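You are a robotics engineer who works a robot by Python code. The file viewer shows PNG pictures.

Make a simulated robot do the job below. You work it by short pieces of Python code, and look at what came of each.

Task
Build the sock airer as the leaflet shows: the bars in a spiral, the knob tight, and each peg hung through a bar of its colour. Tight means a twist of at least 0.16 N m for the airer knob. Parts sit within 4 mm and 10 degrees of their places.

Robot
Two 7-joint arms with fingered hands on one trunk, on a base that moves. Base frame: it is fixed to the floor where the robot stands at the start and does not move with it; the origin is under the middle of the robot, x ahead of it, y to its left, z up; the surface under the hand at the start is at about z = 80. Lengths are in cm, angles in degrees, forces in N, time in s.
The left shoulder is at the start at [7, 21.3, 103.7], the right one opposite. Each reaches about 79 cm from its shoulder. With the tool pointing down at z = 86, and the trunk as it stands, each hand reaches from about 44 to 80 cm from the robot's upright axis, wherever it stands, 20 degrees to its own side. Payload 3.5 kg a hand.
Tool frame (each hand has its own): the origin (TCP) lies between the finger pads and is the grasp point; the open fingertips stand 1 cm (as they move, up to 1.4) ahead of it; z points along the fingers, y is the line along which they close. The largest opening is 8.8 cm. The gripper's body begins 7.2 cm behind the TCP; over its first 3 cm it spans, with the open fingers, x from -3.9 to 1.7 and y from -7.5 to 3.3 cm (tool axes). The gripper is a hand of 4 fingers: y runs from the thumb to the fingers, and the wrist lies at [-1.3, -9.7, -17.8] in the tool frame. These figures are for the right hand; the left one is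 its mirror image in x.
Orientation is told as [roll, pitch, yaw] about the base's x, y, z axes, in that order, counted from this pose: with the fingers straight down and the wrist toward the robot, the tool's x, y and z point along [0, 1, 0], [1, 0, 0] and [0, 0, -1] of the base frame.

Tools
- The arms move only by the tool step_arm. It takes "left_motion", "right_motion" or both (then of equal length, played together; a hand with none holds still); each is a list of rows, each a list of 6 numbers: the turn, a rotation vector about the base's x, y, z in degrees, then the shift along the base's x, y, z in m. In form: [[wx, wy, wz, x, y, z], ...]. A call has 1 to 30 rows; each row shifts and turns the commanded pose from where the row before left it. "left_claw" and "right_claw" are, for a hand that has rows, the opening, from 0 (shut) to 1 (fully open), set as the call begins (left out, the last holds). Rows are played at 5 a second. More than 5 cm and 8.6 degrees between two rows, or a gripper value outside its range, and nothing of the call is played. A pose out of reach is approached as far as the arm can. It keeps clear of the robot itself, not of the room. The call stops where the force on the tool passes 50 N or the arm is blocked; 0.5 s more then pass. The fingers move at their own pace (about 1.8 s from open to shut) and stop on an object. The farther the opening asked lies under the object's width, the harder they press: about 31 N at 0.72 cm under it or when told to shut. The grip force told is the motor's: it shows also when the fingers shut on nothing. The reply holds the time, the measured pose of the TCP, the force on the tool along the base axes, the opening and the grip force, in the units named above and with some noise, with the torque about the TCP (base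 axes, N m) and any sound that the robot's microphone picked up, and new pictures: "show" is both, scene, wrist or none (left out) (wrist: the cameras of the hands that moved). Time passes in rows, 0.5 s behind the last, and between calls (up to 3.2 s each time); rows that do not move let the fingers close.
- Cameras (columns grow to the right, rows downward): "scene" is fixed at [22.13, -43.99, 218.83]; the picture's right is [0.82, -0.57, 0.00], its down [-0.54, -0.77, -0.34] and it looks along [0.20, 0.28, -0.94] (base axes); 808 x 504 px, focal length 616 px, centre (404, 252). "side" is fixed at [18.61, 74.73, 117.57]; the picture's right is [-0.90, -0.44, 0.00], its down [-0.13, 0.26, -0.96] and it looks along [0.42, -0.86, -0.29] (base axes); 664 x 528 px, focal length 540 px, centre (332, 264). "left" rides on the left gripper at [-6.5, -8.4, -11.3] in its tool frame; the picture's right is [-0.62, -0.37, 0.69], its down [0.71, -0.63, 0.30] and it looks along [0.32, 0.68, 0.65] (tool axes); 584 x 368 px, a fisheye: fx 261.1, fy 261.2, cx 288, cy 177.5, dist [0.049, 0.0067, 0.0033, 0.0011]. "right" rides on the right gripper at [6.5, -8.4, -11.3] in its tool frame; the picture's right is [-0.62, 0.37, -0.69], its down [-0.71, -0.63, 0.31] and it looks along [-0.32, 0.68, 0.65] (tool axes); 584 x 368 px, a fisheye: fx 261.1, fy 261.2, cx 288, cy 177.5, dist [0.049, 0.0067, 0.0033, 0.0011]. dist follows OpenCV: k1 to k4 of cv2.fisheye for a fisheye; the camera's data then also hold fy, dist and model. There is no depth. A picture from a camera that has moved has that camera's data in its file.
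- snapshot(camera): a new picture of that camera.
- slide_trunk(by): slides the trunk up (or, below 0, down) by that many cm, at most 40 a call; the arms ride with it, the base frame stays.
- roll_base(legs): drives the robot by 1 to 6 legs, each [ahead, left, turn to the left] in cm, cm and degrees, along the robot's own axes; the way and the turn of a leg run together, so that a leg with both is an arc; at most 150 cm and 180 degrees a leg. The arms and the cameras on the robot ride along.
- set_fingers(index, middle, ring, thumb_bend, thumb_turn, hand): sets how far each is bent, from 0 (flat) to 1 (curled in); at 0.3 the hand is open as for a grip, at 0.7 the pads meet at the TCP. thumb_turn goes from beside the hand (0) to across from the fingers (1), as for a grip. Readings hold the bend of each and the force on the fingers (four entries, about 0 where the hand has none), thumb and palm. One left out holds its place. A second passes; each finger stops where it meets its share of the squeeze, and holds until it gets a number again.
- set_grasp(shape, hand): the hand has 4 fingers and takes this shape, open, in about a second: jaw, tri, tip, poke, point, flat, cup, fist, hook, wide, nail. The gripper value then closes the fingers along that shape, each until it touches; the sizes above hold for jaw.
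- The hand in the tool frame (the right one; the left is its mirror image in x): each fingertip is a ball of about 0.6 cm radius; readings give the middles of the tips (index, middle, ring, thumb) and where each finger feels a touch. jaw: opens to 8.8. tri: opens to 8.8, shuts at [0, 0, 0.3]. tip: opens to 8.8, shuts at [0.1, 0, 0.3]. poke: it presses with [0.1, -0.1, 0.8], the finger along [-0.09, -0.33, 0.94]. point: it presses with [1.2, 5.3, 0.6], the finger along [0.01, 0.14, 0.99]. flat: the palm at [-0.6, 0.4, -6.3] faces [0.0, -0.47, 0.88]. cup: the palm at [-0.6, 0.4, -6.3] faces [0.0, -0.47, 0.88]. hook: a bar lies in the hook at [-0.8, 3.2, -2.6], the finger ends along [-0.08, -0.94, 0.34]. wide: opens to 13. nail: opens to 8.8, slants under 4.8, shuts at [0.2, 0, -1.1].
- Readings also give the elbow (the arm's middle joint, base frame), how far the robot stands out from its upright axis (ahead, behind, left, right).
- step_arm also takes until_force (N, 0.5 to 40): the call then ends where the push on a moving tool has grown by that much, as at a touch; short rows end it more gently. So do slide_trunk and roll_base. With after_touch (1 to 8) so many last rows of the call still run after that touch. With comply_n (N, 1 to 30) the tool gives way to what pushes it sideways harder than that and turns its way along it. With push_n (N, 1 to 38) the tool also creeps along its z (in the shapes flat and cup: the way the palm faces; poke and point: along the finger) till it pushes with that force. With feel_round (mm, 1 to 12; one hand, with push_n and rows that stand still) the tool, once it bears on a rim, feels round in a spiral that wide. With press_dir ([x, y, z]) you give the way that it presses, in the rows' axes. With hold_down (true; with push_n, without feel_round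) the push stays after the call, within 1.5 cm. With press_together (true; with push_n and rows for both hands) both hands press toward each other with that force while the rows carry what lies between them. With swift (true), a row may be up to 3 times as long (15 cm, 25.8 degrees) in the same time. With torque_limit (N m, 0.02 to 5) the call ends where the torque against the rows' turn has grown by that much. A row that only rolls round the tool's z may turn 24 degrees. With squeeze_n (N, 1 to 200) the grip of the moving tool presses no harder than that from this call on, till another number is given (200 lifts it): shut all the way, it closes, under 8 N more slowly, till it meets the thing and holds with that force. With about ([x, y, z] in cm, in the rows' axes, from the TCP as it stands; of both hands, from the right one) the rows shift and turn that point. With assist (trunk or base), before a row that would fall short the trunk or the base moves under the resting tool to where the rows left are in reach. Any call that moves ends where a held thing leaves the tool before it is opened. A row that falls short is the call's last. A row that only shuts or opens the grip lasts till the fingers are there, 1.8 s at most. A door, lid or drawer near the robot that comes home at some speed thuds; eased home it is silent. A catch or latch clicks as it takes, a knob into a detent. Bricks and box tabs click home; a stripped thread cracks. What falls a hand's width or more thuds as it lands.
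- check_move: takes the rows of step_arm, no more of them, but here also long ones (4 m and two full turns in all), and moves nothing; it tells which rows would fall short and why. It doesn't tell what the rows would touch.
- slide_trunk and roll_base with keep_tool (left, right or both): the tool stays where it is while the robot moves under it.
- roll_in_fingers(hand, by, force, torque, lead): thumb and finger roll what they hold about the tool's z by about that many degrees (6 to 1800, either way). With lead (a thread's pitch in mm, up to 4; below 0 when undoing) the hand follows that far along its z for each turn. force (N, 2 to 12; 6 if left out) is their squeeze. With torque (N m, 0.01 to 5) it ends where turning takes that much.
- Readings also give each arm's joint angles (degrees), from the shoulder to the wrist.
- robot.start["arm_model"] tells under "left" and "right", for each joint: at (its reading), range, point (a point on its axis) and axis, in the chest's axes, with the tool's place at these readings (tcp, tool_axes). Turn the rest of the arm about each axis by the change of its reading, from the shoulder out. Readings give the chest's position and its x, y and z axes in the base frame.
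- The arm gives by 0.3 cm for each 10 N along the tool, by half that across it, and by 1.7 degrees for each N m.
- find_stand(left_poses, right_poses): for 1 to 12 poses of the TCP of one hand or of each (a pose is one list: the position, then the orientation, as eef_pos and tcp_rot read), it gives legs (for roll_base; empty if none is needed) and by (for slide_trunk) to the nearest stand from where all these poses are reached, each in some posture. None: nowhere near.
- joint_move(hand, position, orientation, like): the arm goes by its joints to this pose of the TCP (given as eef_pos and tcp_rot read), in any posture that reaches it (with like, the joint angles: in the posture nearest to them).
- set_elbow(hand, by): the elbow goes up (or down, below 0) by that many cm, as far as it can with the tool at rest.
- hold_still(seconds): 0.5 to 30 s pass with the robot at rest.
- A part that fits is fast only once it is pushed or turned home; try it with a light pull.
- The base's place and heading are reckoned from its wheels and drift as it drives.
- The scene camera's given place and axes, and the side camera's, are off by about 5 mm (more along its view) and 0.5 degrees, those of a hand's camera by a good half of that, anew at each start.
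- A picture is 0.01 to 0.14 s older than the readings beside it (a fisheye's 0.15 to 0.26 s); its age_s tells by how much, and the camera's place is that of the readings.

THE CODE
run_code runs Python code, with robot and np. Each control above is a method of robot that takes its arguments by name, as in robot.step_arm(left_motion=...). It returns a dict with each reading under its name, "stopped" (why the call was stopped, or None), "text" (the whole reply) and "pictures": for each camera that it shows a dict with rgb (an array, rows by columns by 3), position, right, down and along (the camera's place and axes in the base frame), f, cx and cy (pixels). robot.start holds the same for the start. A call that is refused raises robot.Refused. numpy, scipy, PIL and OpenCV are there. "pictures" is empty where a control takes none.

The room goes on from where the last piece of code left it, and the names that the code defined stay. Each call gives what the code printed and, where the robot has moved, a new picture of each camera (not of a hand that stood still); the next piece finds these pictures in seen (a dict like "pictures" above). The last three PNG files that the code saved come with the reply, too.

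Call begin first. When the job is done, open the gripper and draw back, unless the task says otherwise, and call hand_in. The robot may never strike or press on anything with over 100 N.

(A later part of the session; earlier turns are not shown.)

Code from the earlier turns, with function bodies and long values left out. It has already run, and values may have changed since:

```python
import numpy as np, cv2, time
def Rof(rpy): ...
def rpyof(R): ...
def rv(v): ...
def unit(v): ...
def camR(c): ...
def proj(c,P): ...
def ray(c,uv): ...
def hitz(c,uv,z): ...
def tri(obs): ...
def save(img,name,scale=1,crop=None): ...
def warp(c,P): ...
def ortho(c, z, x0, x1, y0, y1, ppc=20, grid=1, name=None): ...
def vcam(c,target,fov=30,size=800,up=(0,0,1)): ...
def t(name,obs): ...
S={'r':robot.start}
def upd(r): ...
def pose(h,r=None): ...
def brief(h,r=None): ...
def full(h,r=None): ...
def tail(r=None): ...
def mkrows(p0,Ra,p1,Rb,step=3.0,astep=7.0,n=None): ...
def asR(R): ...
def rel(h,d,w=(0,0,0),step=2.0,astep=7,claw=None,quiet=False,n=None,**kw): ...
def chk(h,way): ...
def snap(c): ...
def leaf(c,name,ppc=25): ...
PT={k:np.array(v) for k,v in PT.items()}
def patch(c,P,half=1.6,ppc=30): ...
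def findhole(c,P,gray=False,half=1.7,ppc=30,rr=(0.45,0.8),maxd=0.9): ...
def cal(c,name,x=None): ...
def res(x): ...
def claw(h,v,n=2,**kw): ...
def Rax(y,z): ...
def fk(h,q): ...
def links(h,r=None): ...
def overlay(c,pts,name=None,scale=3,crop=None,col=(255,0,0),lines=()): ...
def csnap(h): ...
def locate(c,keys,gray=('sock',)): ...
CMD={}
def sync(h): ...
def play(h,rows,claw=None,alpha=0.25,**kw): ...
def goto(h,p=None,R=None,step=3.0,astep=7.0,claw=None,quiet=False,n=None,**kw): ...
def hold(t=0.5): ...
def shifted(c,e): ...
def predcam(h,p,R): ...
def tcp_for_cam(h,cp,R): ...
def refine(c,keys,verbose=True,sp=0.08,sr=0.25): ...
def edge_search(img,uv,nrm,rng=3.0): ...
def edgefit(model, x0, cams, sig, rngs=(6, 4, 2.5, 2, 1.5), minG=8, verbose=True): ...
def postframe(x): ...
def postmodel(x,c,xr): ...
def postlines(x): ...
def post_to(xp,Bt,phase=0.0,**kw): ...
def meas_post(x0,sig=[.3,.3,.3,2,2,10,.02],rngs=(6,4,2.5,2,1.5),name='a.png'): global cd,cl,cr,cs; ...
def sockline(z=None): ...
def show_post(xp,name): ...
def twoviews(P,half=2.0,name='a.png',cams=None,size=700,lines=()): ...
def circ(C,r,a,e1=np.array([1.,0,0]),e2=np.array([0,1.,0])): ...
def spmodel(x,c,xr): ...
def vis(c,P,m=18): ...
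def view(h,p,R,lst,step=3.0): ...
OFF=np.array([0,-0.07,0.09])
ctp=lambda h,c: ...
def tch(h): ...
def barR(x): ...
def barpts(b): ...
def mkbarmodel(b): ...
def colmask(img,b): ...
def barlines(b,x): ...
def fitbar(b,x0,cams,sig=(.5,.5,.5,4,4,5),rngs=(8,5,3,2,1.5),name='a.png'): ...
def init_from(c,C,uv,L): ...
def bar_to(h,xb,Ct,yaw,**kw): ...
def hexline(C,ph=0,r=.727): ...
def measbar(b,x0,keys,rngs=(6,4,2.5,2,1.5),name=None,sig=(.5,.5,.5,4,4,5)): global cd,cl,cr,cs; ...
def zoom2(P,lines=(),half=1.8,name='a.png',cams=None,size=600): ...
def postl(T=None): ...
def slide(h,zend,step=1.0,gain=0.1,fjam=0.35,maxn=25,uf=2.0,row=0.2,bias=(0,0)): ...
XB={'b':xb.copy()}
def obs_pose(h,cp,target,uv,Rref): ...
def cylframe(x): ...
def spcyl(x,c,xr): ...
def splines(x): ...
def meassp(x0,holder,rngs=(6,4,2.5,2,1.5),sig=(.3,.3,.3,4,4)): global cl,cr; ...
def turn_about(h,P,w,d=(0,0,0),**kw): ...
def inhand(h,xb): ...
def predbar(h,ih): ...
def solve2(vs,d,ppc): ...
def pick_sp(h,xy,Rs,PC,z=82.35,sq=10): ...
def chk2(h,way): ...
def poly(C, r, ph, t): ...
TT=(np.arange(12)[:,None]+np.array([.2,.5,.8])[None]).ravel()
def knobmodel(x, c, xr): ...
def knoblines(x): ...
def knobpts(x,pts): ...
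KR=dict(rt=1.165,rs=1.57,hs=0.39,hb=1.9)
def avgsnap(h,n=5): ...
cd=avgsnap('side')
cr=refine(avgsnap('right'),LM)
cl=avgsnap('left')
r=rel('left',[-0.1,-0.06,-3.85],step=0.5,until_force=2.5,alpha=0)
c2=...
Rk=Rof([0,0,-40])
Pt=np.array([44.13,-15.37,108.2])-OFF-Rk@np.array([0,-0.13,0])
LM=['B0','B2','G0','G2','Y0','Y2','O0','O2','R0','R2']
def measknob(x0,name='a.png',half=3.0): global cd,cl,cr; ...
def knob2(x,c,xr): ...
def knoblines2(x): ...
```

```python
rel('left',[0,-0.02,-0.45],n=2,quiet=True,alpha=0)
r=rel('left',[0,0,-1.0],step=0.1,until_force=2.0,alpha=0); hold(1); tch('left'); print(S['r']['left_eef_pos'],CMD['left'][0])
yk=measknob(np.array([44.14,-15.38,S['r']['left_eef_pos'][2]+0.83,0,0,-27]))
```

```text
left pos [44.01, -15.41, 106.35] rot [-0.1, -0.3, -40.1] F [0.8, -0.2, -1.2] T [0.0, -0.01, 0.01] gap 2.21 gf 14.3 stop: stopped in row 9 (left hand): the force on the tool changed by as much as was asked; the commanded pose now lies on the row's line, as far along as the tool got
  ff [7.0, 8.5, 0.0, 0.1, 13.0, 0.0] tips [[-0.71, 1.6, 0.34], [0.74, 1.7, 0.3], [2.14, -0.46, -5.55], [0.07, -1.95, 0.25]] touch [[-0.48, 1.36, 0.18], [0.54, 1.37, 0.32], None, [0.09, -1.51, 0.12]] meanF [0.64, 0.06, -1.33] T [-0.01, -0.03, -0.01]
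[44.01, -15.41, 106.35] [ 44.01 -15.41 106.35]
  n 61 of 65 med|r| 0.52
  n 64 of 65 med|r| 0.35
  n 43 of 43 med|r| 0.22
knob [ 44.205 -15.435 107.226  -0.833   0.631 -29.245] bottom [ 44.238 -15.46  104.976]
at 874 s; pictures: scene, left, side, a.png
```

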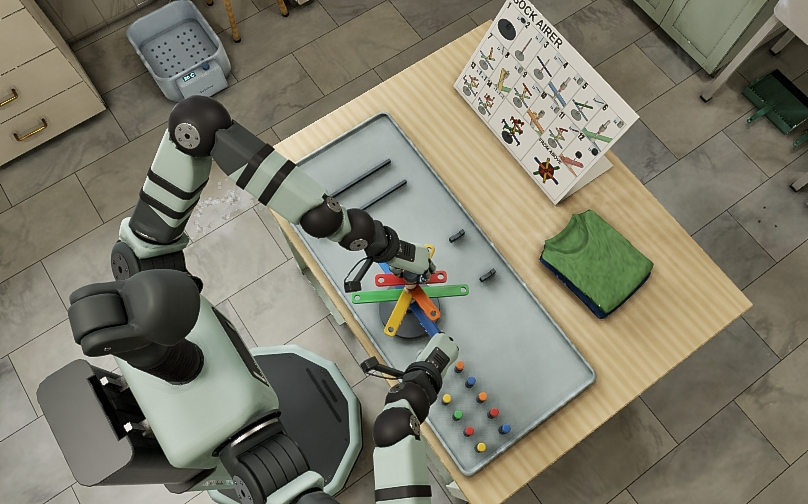

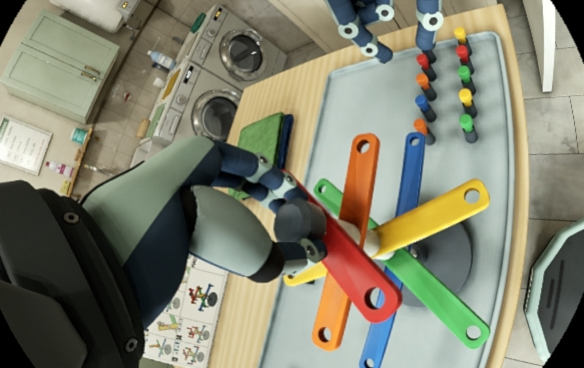

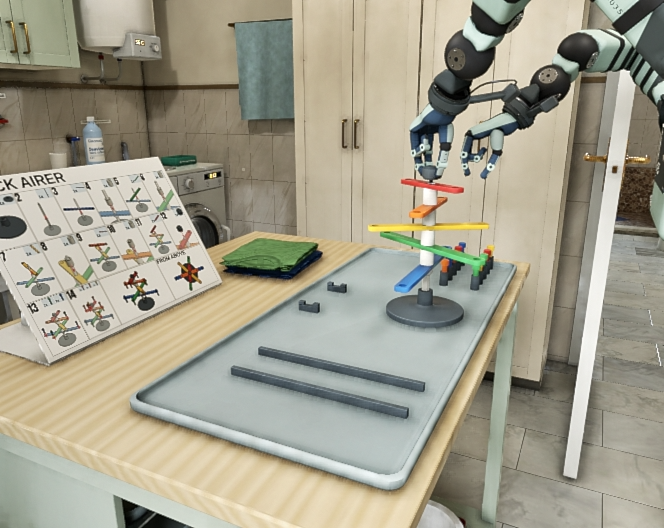

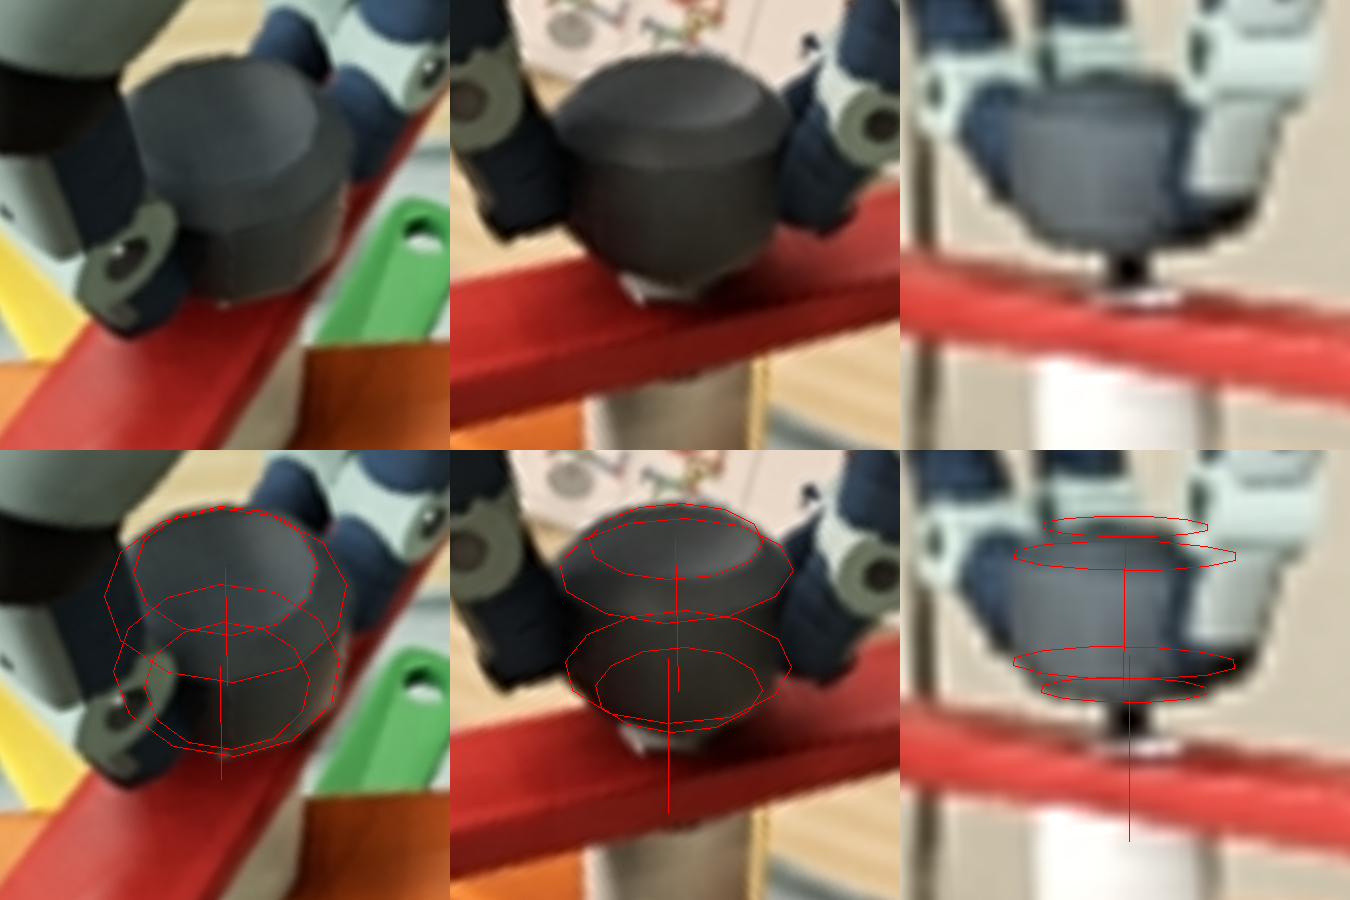

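```python
KOFF=np.array([-0.05,-0.13,0])
def twist(h,ang,dz,n=None,lim=0.12,corr=(0,0)):
    p,R=CMD[h]; n=n or int(np.ceil(abs(ang)/6)); P=p+R@KOFF; rows=[]; prev=p
    for i in range(1,n+1):
        q=P+rv([0,0,ang*i/n])@(p-P)+np.array([corr[0],corr[1],dz])*i/n
        rows.append([0,0,ang/n]+list((q-prev)/100)); prev=q
    r=play(h,rows,alpha=0,torque_limit=lim); stp=r['stopped']; T1=r[h+'_ft_torque']
    r=hold(1.0)
    print(r[h+'_eef_pos'],r[h+'_tcp_rot'],'F',r[h+'_mean force'],'Tz',T1[2],r[h+'_ft_torque'][2],'gf',r[h+'_gripper_force'],stp or '', 'HEARD' if 'heard' in r['text'] else '')
    return stp,np.array(r[h+'_mean force'])
rel('left',[0.03,0,-0.08],n=1,quiet=True,alpha=0); r=hold(1); print(r['left_eef_pos'],r['left_mean force'])
F=np.array(r['left_mean force'])
for i in range(3):
    stp,F=twist('left',-25,-0.015,corr=np.clip(0.05*F[:2],-.08,.08))
    if stp: break
links('left')
yk=measknob(np.array([44.14,-15.38,107.2,0,0,-29-75]))
```

```text
[44.02, -15.37, 106.33] [0.47, -1.08, 1.31]
[44.03, -15.39, 106.31] [0.0, 0.0, -64.7] F [0.05, 0.7, 2.3] Tz 0.02 0.04 gf 14.5  
[43.99, -15.36, 106.31] [0.0, 0.0, -90.2] F [0.11, 2.66, 1.82] Tz 0.0 0.03 gf 13.7  
[43.92, -15.23, 106.25] [0.0, 0.0, -115.3] F [2.36, 1.82, 1.57] Tz 0.03 0.06 gf 14.5  
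left q [130.0, 9.2, 48.4, 83.8, 5.8, -58.0, -90.3] elbow [ 29.   12.7 133.3] j5 [ 44.3  -2.4 127.2] j6 [ 48.8  -7.1 124.2] j7 [ 47.4 -10.1 119.8] tcp [ 43.6 -15.3 106.4]
  n 65 of 65 med|r| 0.33
  n 60 of 65 med|r| 0.76
  n 45 of 45 med|r| 0.68
knob [  44.089  -15.416  107.278   -1.384    1.842 -105.511] bottom [ 44.144 -15.488 105.03 ]
at 883 s; pictures: scene, left, side, a.png
```

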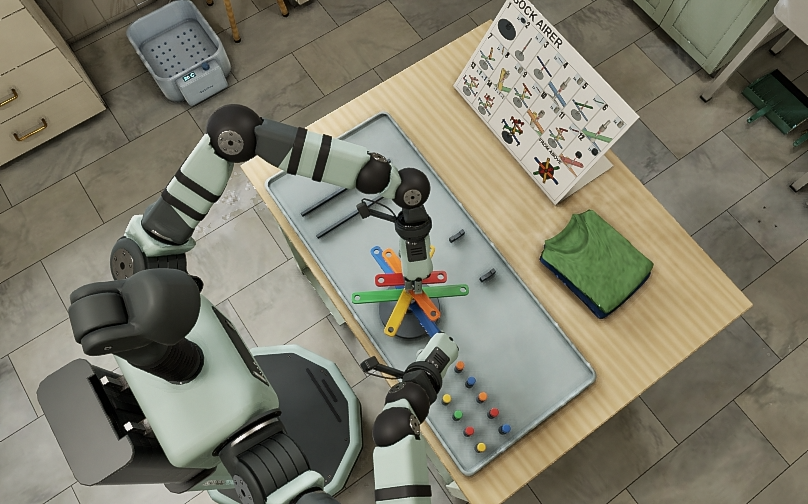

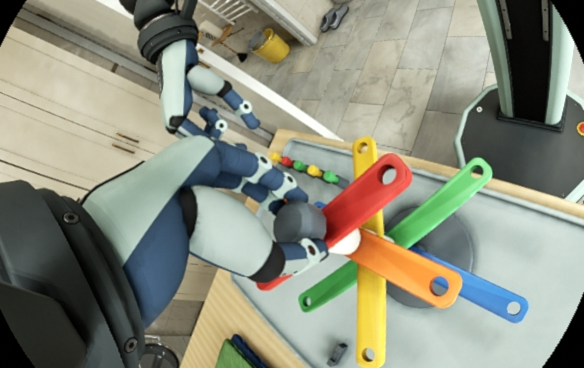

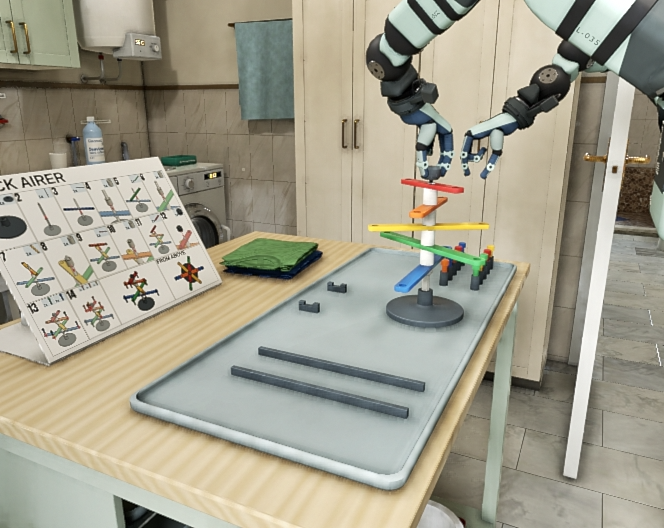

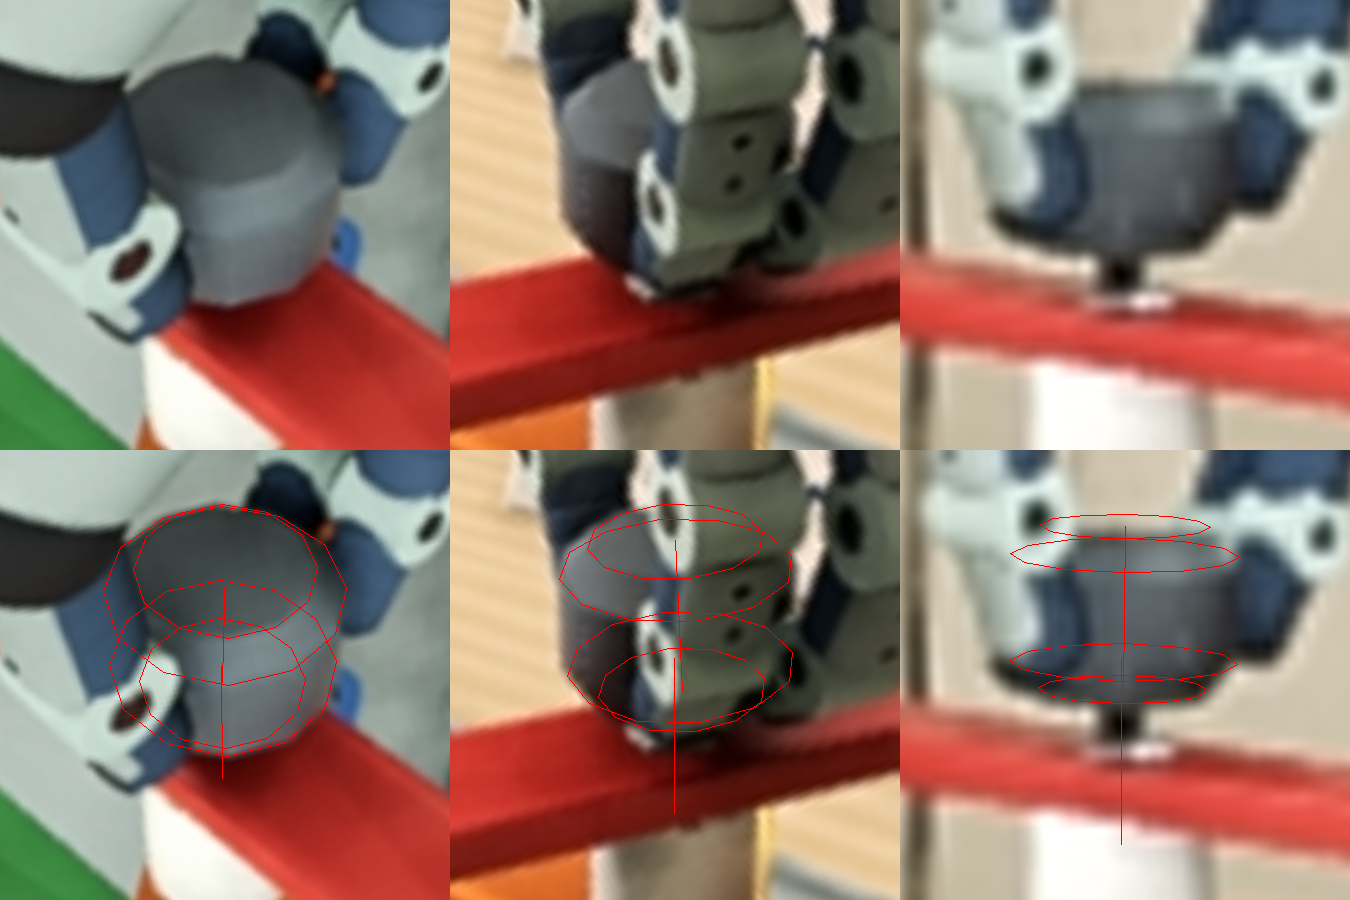

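```python
claw('left',0.56,n=4); hold(.5)
goto('left',[43.99,-15.46,106.4],Rof([0,0,-45]),astep=7,quiet=True)
r=robot.set_grasp(shape='tip',hand='left'); upd(r)
claw('left',0.5,n=5)
goto('left',[43.99,-15.46,106.17],Rof([0,0,-45]),step=0.2); hold(1)
yk=measknob(np.array([44.14,-15.38,107.2,0,0,-14]))
p,R=pose('left'); c=avgsnap('left',3)
y1,T=edgefit(knob2,yk,[c],[.5,.5,.005,.2,.2,8],(2.5,2,1.5),minG=3); print(y1,R.T@(y1[:3]-p-OFF),S['r']['left_fingertips'])
```

```text
left pos [43.87, -15.39, 106.29] rot [0.0, 0.3, -45.2] F [-0.6, -0.4, -0.5] T [-0.03, 0.02, -0.01] gap 4.39 gf 0.0 stop: None
  n 65 of 65 med|r| 0.38
  n 64 of 66 med|r| 0.5
  n 44 of 44 med|r| 0.18
knob [ 44.283 -15.253 107.223  -2.137   0.778 -13.302] bottom [ 44.367 -15.283 104.974]
  n 65 of 65 med|r| 0.33
[ 44.143 -15.234 107.223  -2.132   0.804 -12.428] [ 0.367  0.042 -0.854] [[0.03, 2.87, 0.39], [0.84, -0.31, -3.9], [2.08, -0.64, -4.6], [0.09, -2.94, 0.32]]
at 894 s; pictures: scene, left, side, a.png
```

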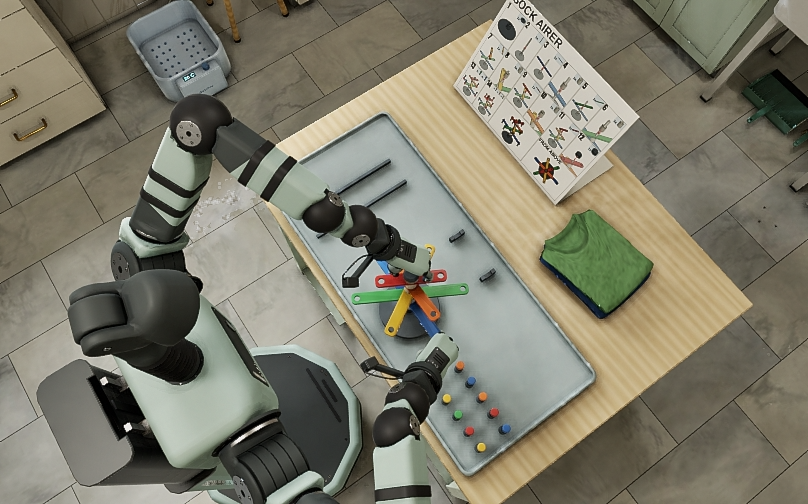

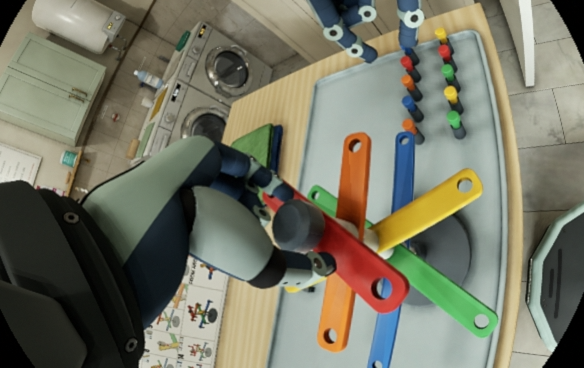

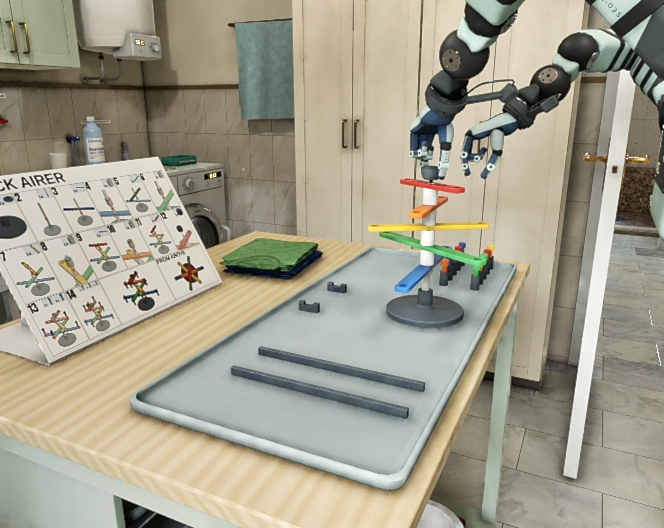

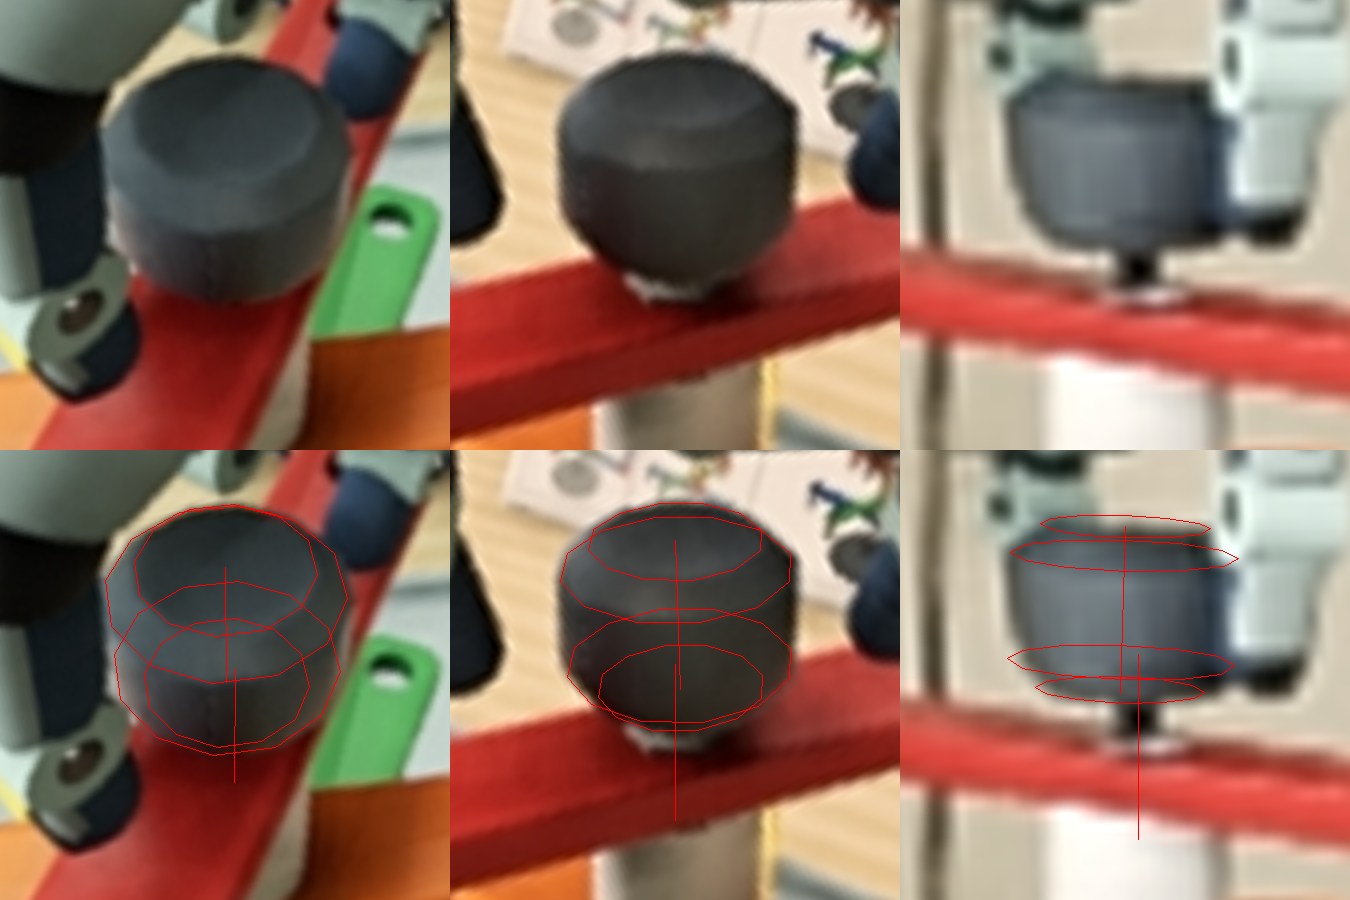

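```python
def toolcam(c,h):
    d=dict(c); cc=cal(predcam(h,np.zeros(3),np.eye(3)),h) if False else None
    return d
# knob centre in the camera's own axes, for the centred grip (c2) and now
def camxyz(c,P): 
    v=P-np.array(c['position']); return np.array([v@c['right'],v@c['down'],v@c['along']])
y2,T=edgefit(knob2,np.array([38.45,5.3,86.75,0,0,-4]),[c2],[.5,.5,.005,1,1,8],(4,2.5,2,1.5),minG=3); print(y2,camxyz(c2,y2[:3]))
print(y1,camxyz(c,y1[:3]))
P2=np.array(c['position'])+camxyz(c2,y2[:3])@np.array([c['right'],c['down'],c['along']]); print('centred knob top would be',P2)
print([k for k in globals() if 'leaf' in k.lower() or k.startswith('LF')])
cs=avgsnap('scene',5); cd=avgsnap('side',5)
save(np.hstack([cv2.resize(cd['rgb'][240:310,130:220],None,fx=8,fy=8,interpolation=cv2.INTER_CUBIC)[:560], cv2.resize(cs['rgb'][110:180,560:640],None,fx=8,fy=8,interpolation=cv2.INTER_CUBIC)]),'a.png')
```

```text
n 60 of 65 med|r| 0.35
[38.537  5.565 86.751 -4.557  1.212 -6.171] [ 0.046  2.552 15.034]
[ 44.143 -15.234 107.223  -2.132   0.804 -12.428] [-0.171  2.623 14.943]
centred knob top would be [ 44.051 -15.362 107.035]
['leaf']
at 894 s; pictures: a.png
```

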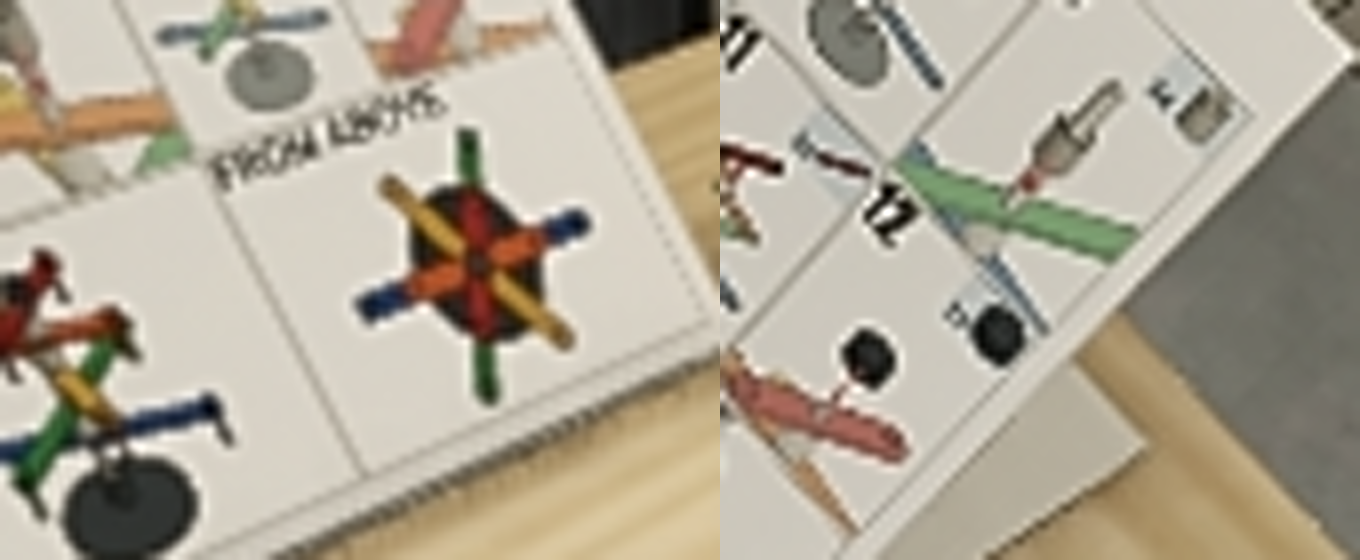

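```python
def sideview(P=np.array([44.13,-15.37,105.3]),half=2.5,n=6):
    c=avgsnap('side',n); return vcam(c,P,np.degrees(2*half/np.linalg.norm(c['position']-P)),450)['rgb']
SV=[sideview()]
rel('left',[0.1,0.05,-0.1],n=1,quiet=True,alpha=0); hold(.6)
r=robot.roll_in_fingers(hand='left',by=180,force=6,torque=0.1,lead=1.25); upd(r); sync('left')
print(r['text'][:900])
hold(.6); SV.append(sideview())
yk=measknob(np.array([44.16,-15.35,107.15,0,0,-14]))
save(np.hstack(SV),'b.png')
```

```text
clock: 912.6
left_eef_pos: [44.03, -15.31, 106.06]
left_tcp_rot: [0.0, 0.3, -45.2]
left_force: [-0.1, -0.3, 0.5]
left_mean force: [-0.01, -0.37, -0.03]
left_ft_torque: [0.02, 0.02, 0.0]
left_finger_gap: 3.28
left_gripper_force: 0.1
left_shape: tip
left_bend: [0.53, 0.95, 0.97, 0.56, 1.0]
left_finger forces: [0.0, 0.0, 0.0, 0.1, 0.0, 0.0]
left_fingertips: [[0.03, 2.44, 0.45], [0.6, -0.21, -4.32], [2.08, -0.48, -4.91], [0.08, -2.27, 0.32]]
left_joint angles: [139.7, 13.1, 57.5, 109.8, 32.4, -8.6, -30.6]
left_elbow: [25.04, 14.68, 137.08]
right_eef_pos: [39.33, -28.61, 104.87]
right_tcp_rot: [12.3, -8.0, 11.9]
right_force: [-0.3, -0.9, -0.4]
right_mean force: [-0.09, -0.11, -0.08]
right_ft_torque: [0.0, 0.04, 0.01]
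right_finger_gap: 1.85
right_gripper_force: 0.0
right_shape: tip
right_bend: [0.61, 0.93, 0.95, 0.62, 1.0]
right_finger forces: [0.1, 0.0, 0.0, 0.0, 0.1, 0.1]
right_fingertips: [
  n 65 of 65 med|r| 0.66
  n 64 of 64 med|r| 0.48
  n 45 of 45 med|r| 0.31
knob [ 44.341 -15.285 107.118  -1.264   0.569  -8.155] bottom [ 44.39  -15.307 104.869]
at 913 s; pictures: scene, left, side, a.png, b.png
```

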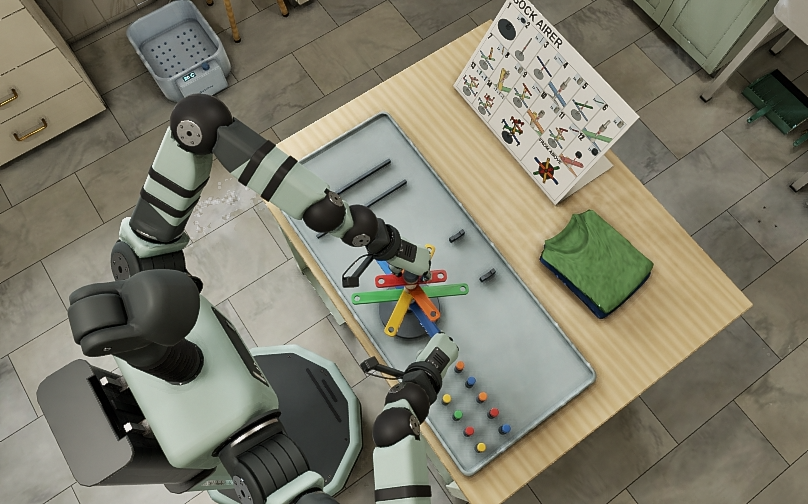

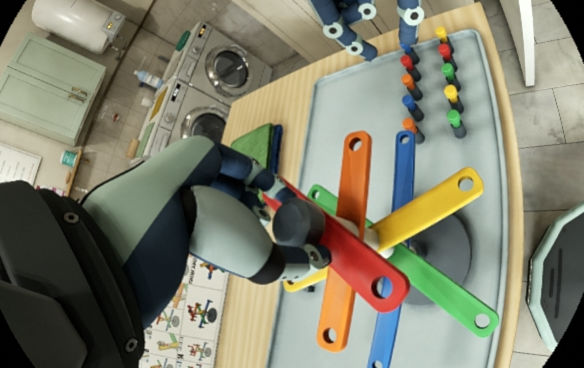

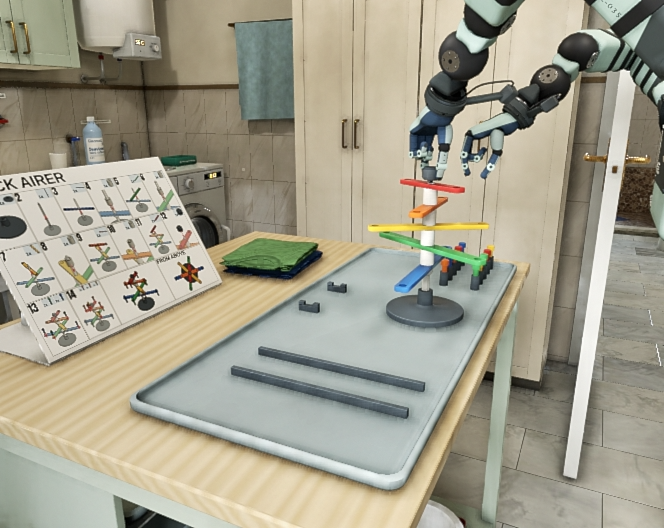

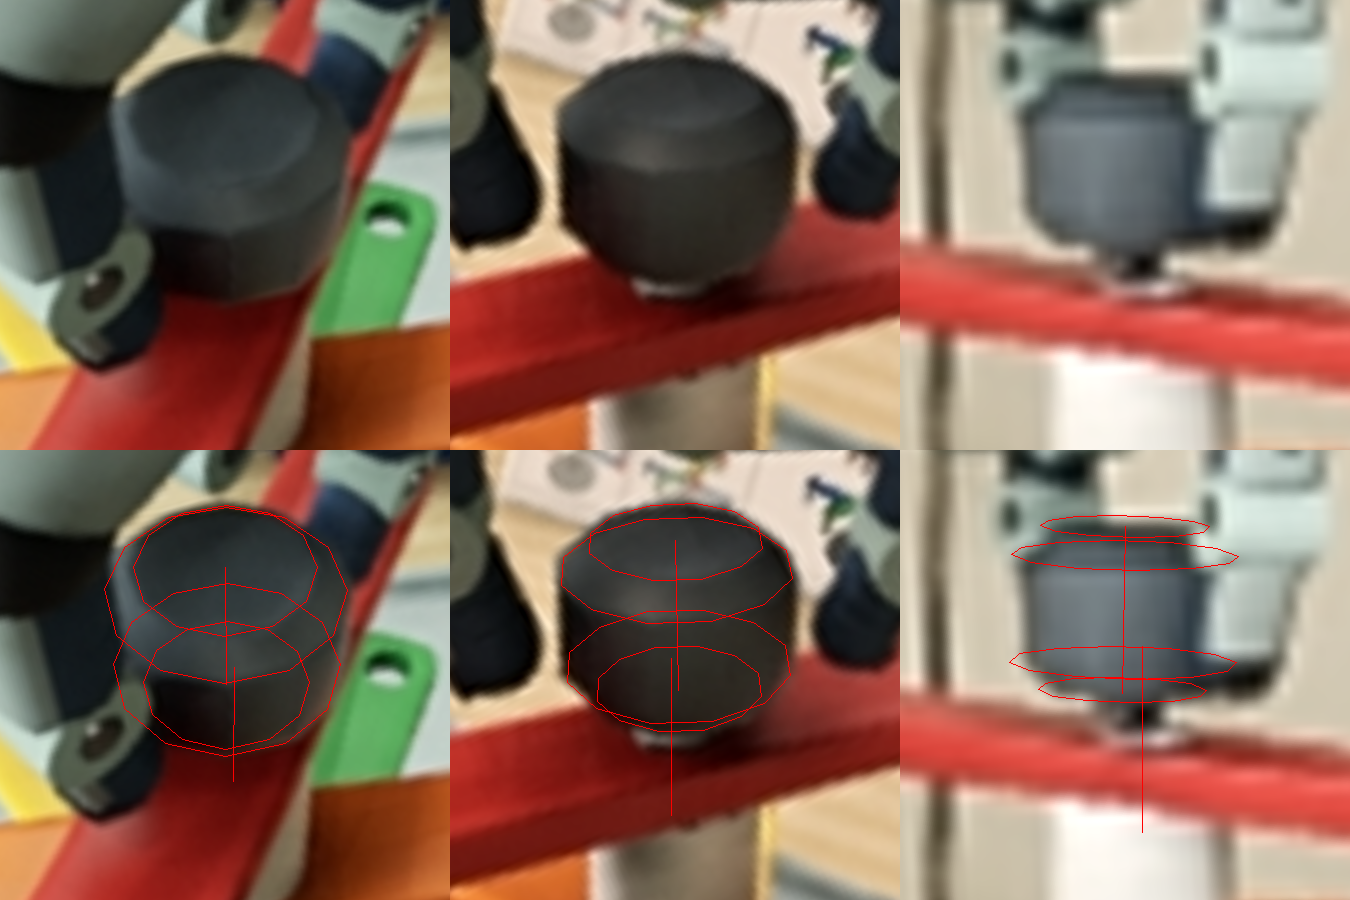

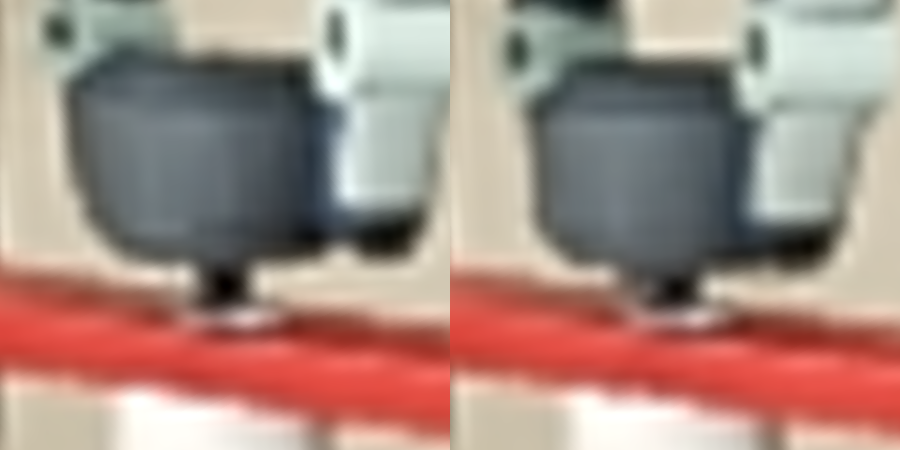

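```python
def extra(r):
    t=r['text'].split('\n'); print([l for l in t if not l.startswith(('left_','right_','chest','clock','stands','robot x','trunk travel'))])
r=robot.roll_in_fingers(hand='left',by=360,force=6,torque=0.1,lead=1.8); upd(r); sync('left'); extra(r); print(r['left_eef_pos'])
hold(.6); SV.append(sideview())
yk=measknob(np.array([44.2,-15.35,106.95,0,0,-14]))
save(np.hstack(SV),'b.png')
```

```text
['fingers rolled: 358.0', 'strokes: 11']
[43.87, -15.28, 105.91]
  n 65 of 65 med|r| 0.53
  n 62 of 65 med|r| 0.5
  n 47 of 47 med|r| 0.46
knob [ 44.34  -15.285 106.94   -1.861   1.616 -19.296] bottom [ 44.413 -15.348 104.692]
at 938 s; pictures: scene, side, a.png, b.png
```

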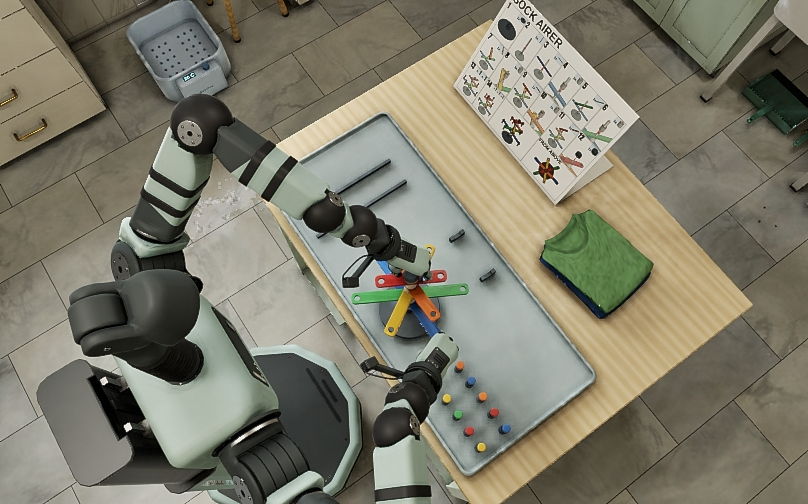

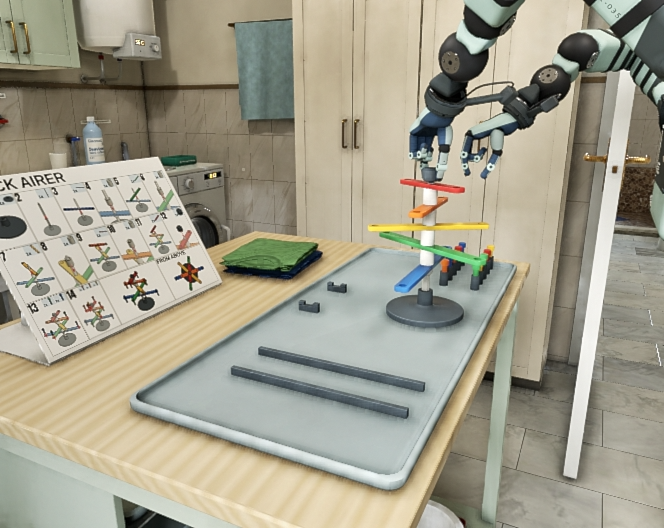

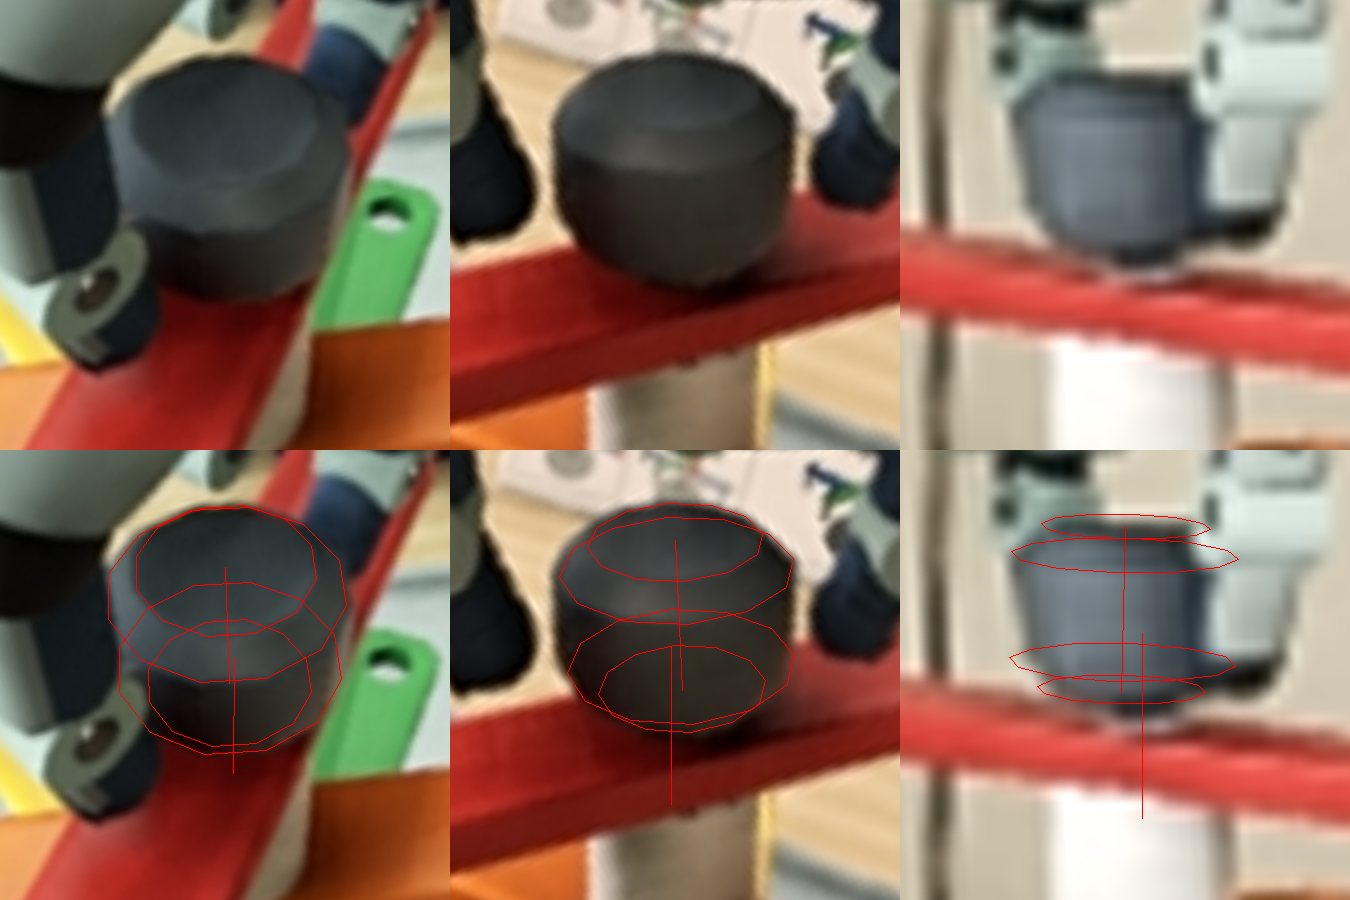

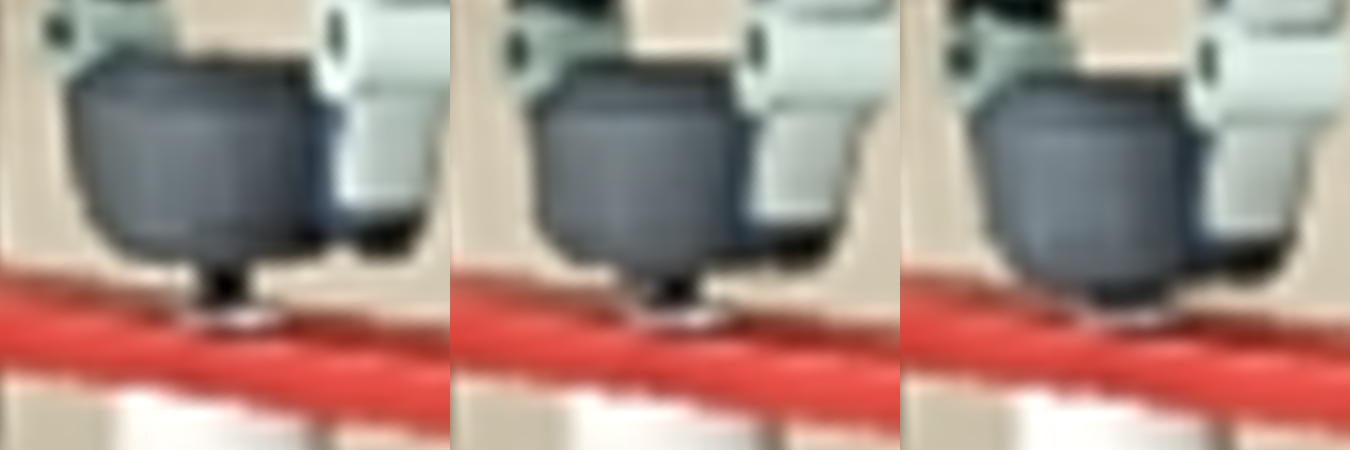

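```python
for k in ('B2','B0','Y2','G2','O2'):
    f=findhole(csnap('right'),PT[k]); print(k,None if f is None else np.round(f[2]-PT[k],2))
Rh=Rof([25,0,0])
Ph=np.array([44.14,-26.6,89.62])-OFF-Rh@np.array([0.0,-0.12,0.28])
print(Ph,chk2('right',[(np.array([43,-32,100]),Rh),(Ph+[0,-2,4],Rh),(Ph,Rh)]))
goto('right',[43,-32,101],Rh,claw=0.46,quiet=True)
goto('right',Ph+[0,-1.5,3],Rh,step=1.5); hold(1); links('right')
c=csnap('right')
f=findhole(c,PT['B2']); print(None if f is None else np.round(f[2]-PT['B2'],2))
xbb=fitbar('b',XB['b'],[c],sig=(.5,.5,.02,2,.2,.2),rngs=(4,3,2,1.5),name='a.png')
```

```text
B2 [-0.04  0.05  0.  ]
B0 [0.03 0.01 0.  ]
Y2 [ 0.08 -0.01  0.  ]
G2 [-0.08 -0.14  0.  ]
O2 None
[ 44.26  -26.648  89.784] every row is in reach
right pos [44.18, -28.16, 92.66] rot [25.0, 0.1, 0.0] F [0.0, -0.9, 0.2] T [-0.02, 0.01, -0.02] gap 4.02 gf 0.1 stop: None
right q [124.8, 60.1, 40.2, 129.1, 26.8, 20.9, -26.4] elbow [ 19.9 -57.1 123.3] j5 [ 32.2 -40.8 114.1] j6 [ 34.4 -36.9 108.4] j7 [ 37.7 -35.  104.5] tcp [ 44.2 -28.2  92.9]
None
  n 74 of 75 med|r| 0.2
bar [ 44.166 -15.274  89.965 -90.174  -0.015  -0.66 ]
at 943 s; pictures: scene, right, side, a.png
```

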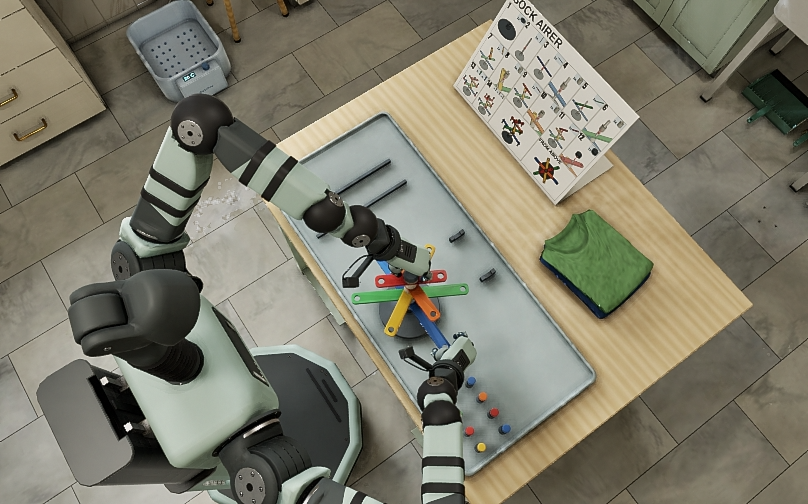

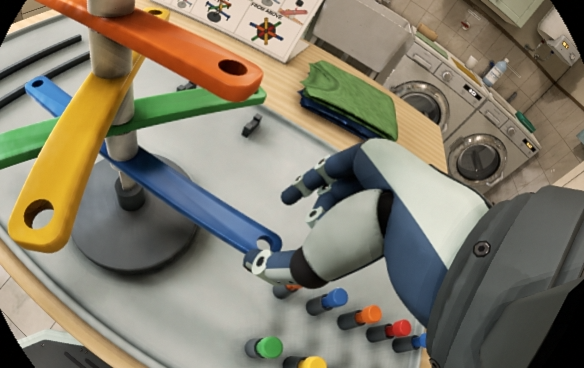

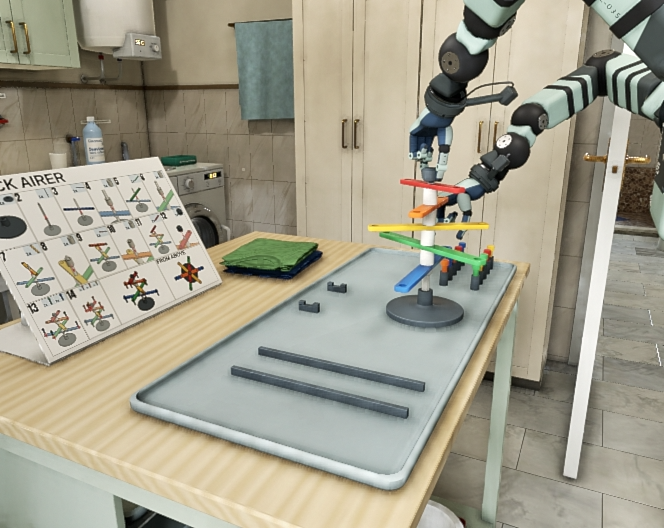

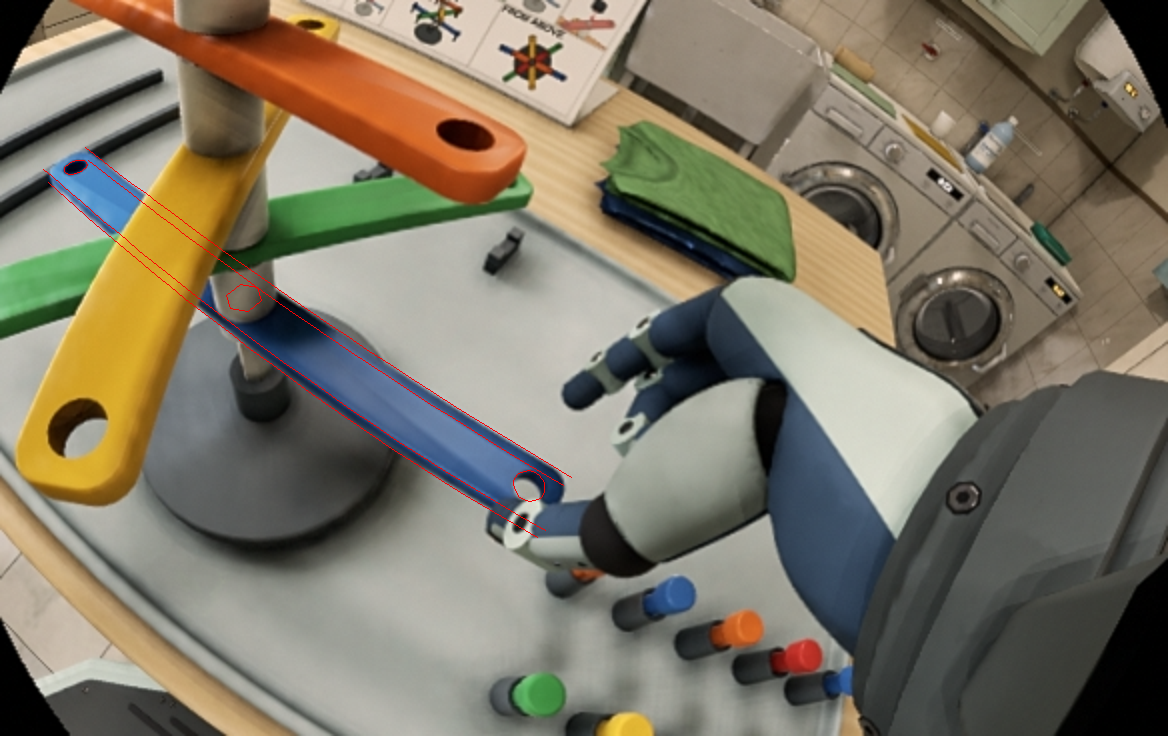

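```python
r=goto('right',Ph+[0,-0.3,0],Rh,step=0.6,until_force=2.5)
assert not r['stopped']
claw('right',0.0,n=3,squeeze_n=10); hold(1); tch('right')
rel('left',[0.05,0,0],n=1,quiet=True,alpha=0)
r=robot.roll_in_fingers(hand='left',by=400,force=6,torque=0.08,lead=1.8); upd(r); sync('left'); extra(r); print(r['left_eef_pos'],r['right_force'])
hold(.6); SV.append(sideview()); tch('right')
save(np.hstack(SV[-3:]),'b.png')
```

```text
right pos [44.19, -27.05, 89.9] rot [25.1, -0.1, 0.1] F [-0.1, -0.1, 0.1] T [0.01, 0.02, 0.02] gap 4.02 gf 0.0 stop: None
  ff [9.1, 0.0, 0.1, 0.1, 9.1, 0.0] tips [[0.1, 1.37, 0.34], [-0.72, -0.24, -4.86], [-2.01, -0.42, -5.51], [-0.08, -1.7, 0.19]] touch [[0.07, 1.06, 0.31], None, None, [-0.02, -1.3, 0.21]] meanF [-0.16, -0.1, 0.24] T [-0.02, 0.04, -0.01]
['fingers rolled: 398.0', 'strokes: 13']
[44.15, -15.21, 105.67] [0.4, -0.2, -0.5]
  ff [9.1, 0.0, 0.0, 0.0, 9.1, 0.1] tips [[0.1, 1.37, 0.34], [-0.72, -0.24, -4.86], [-2.01, -0.42, -5.51], [0.08, -1.73, 0.13]] touch [[0.05, 1.11, 0.24], None, None, [0.09, -1.31, 0.18]] meanF [0.06, -0.27, -0.13] T [0.01, 0.01, 0.0]
at 977 s; pictures: scene, right, side, b.png
```

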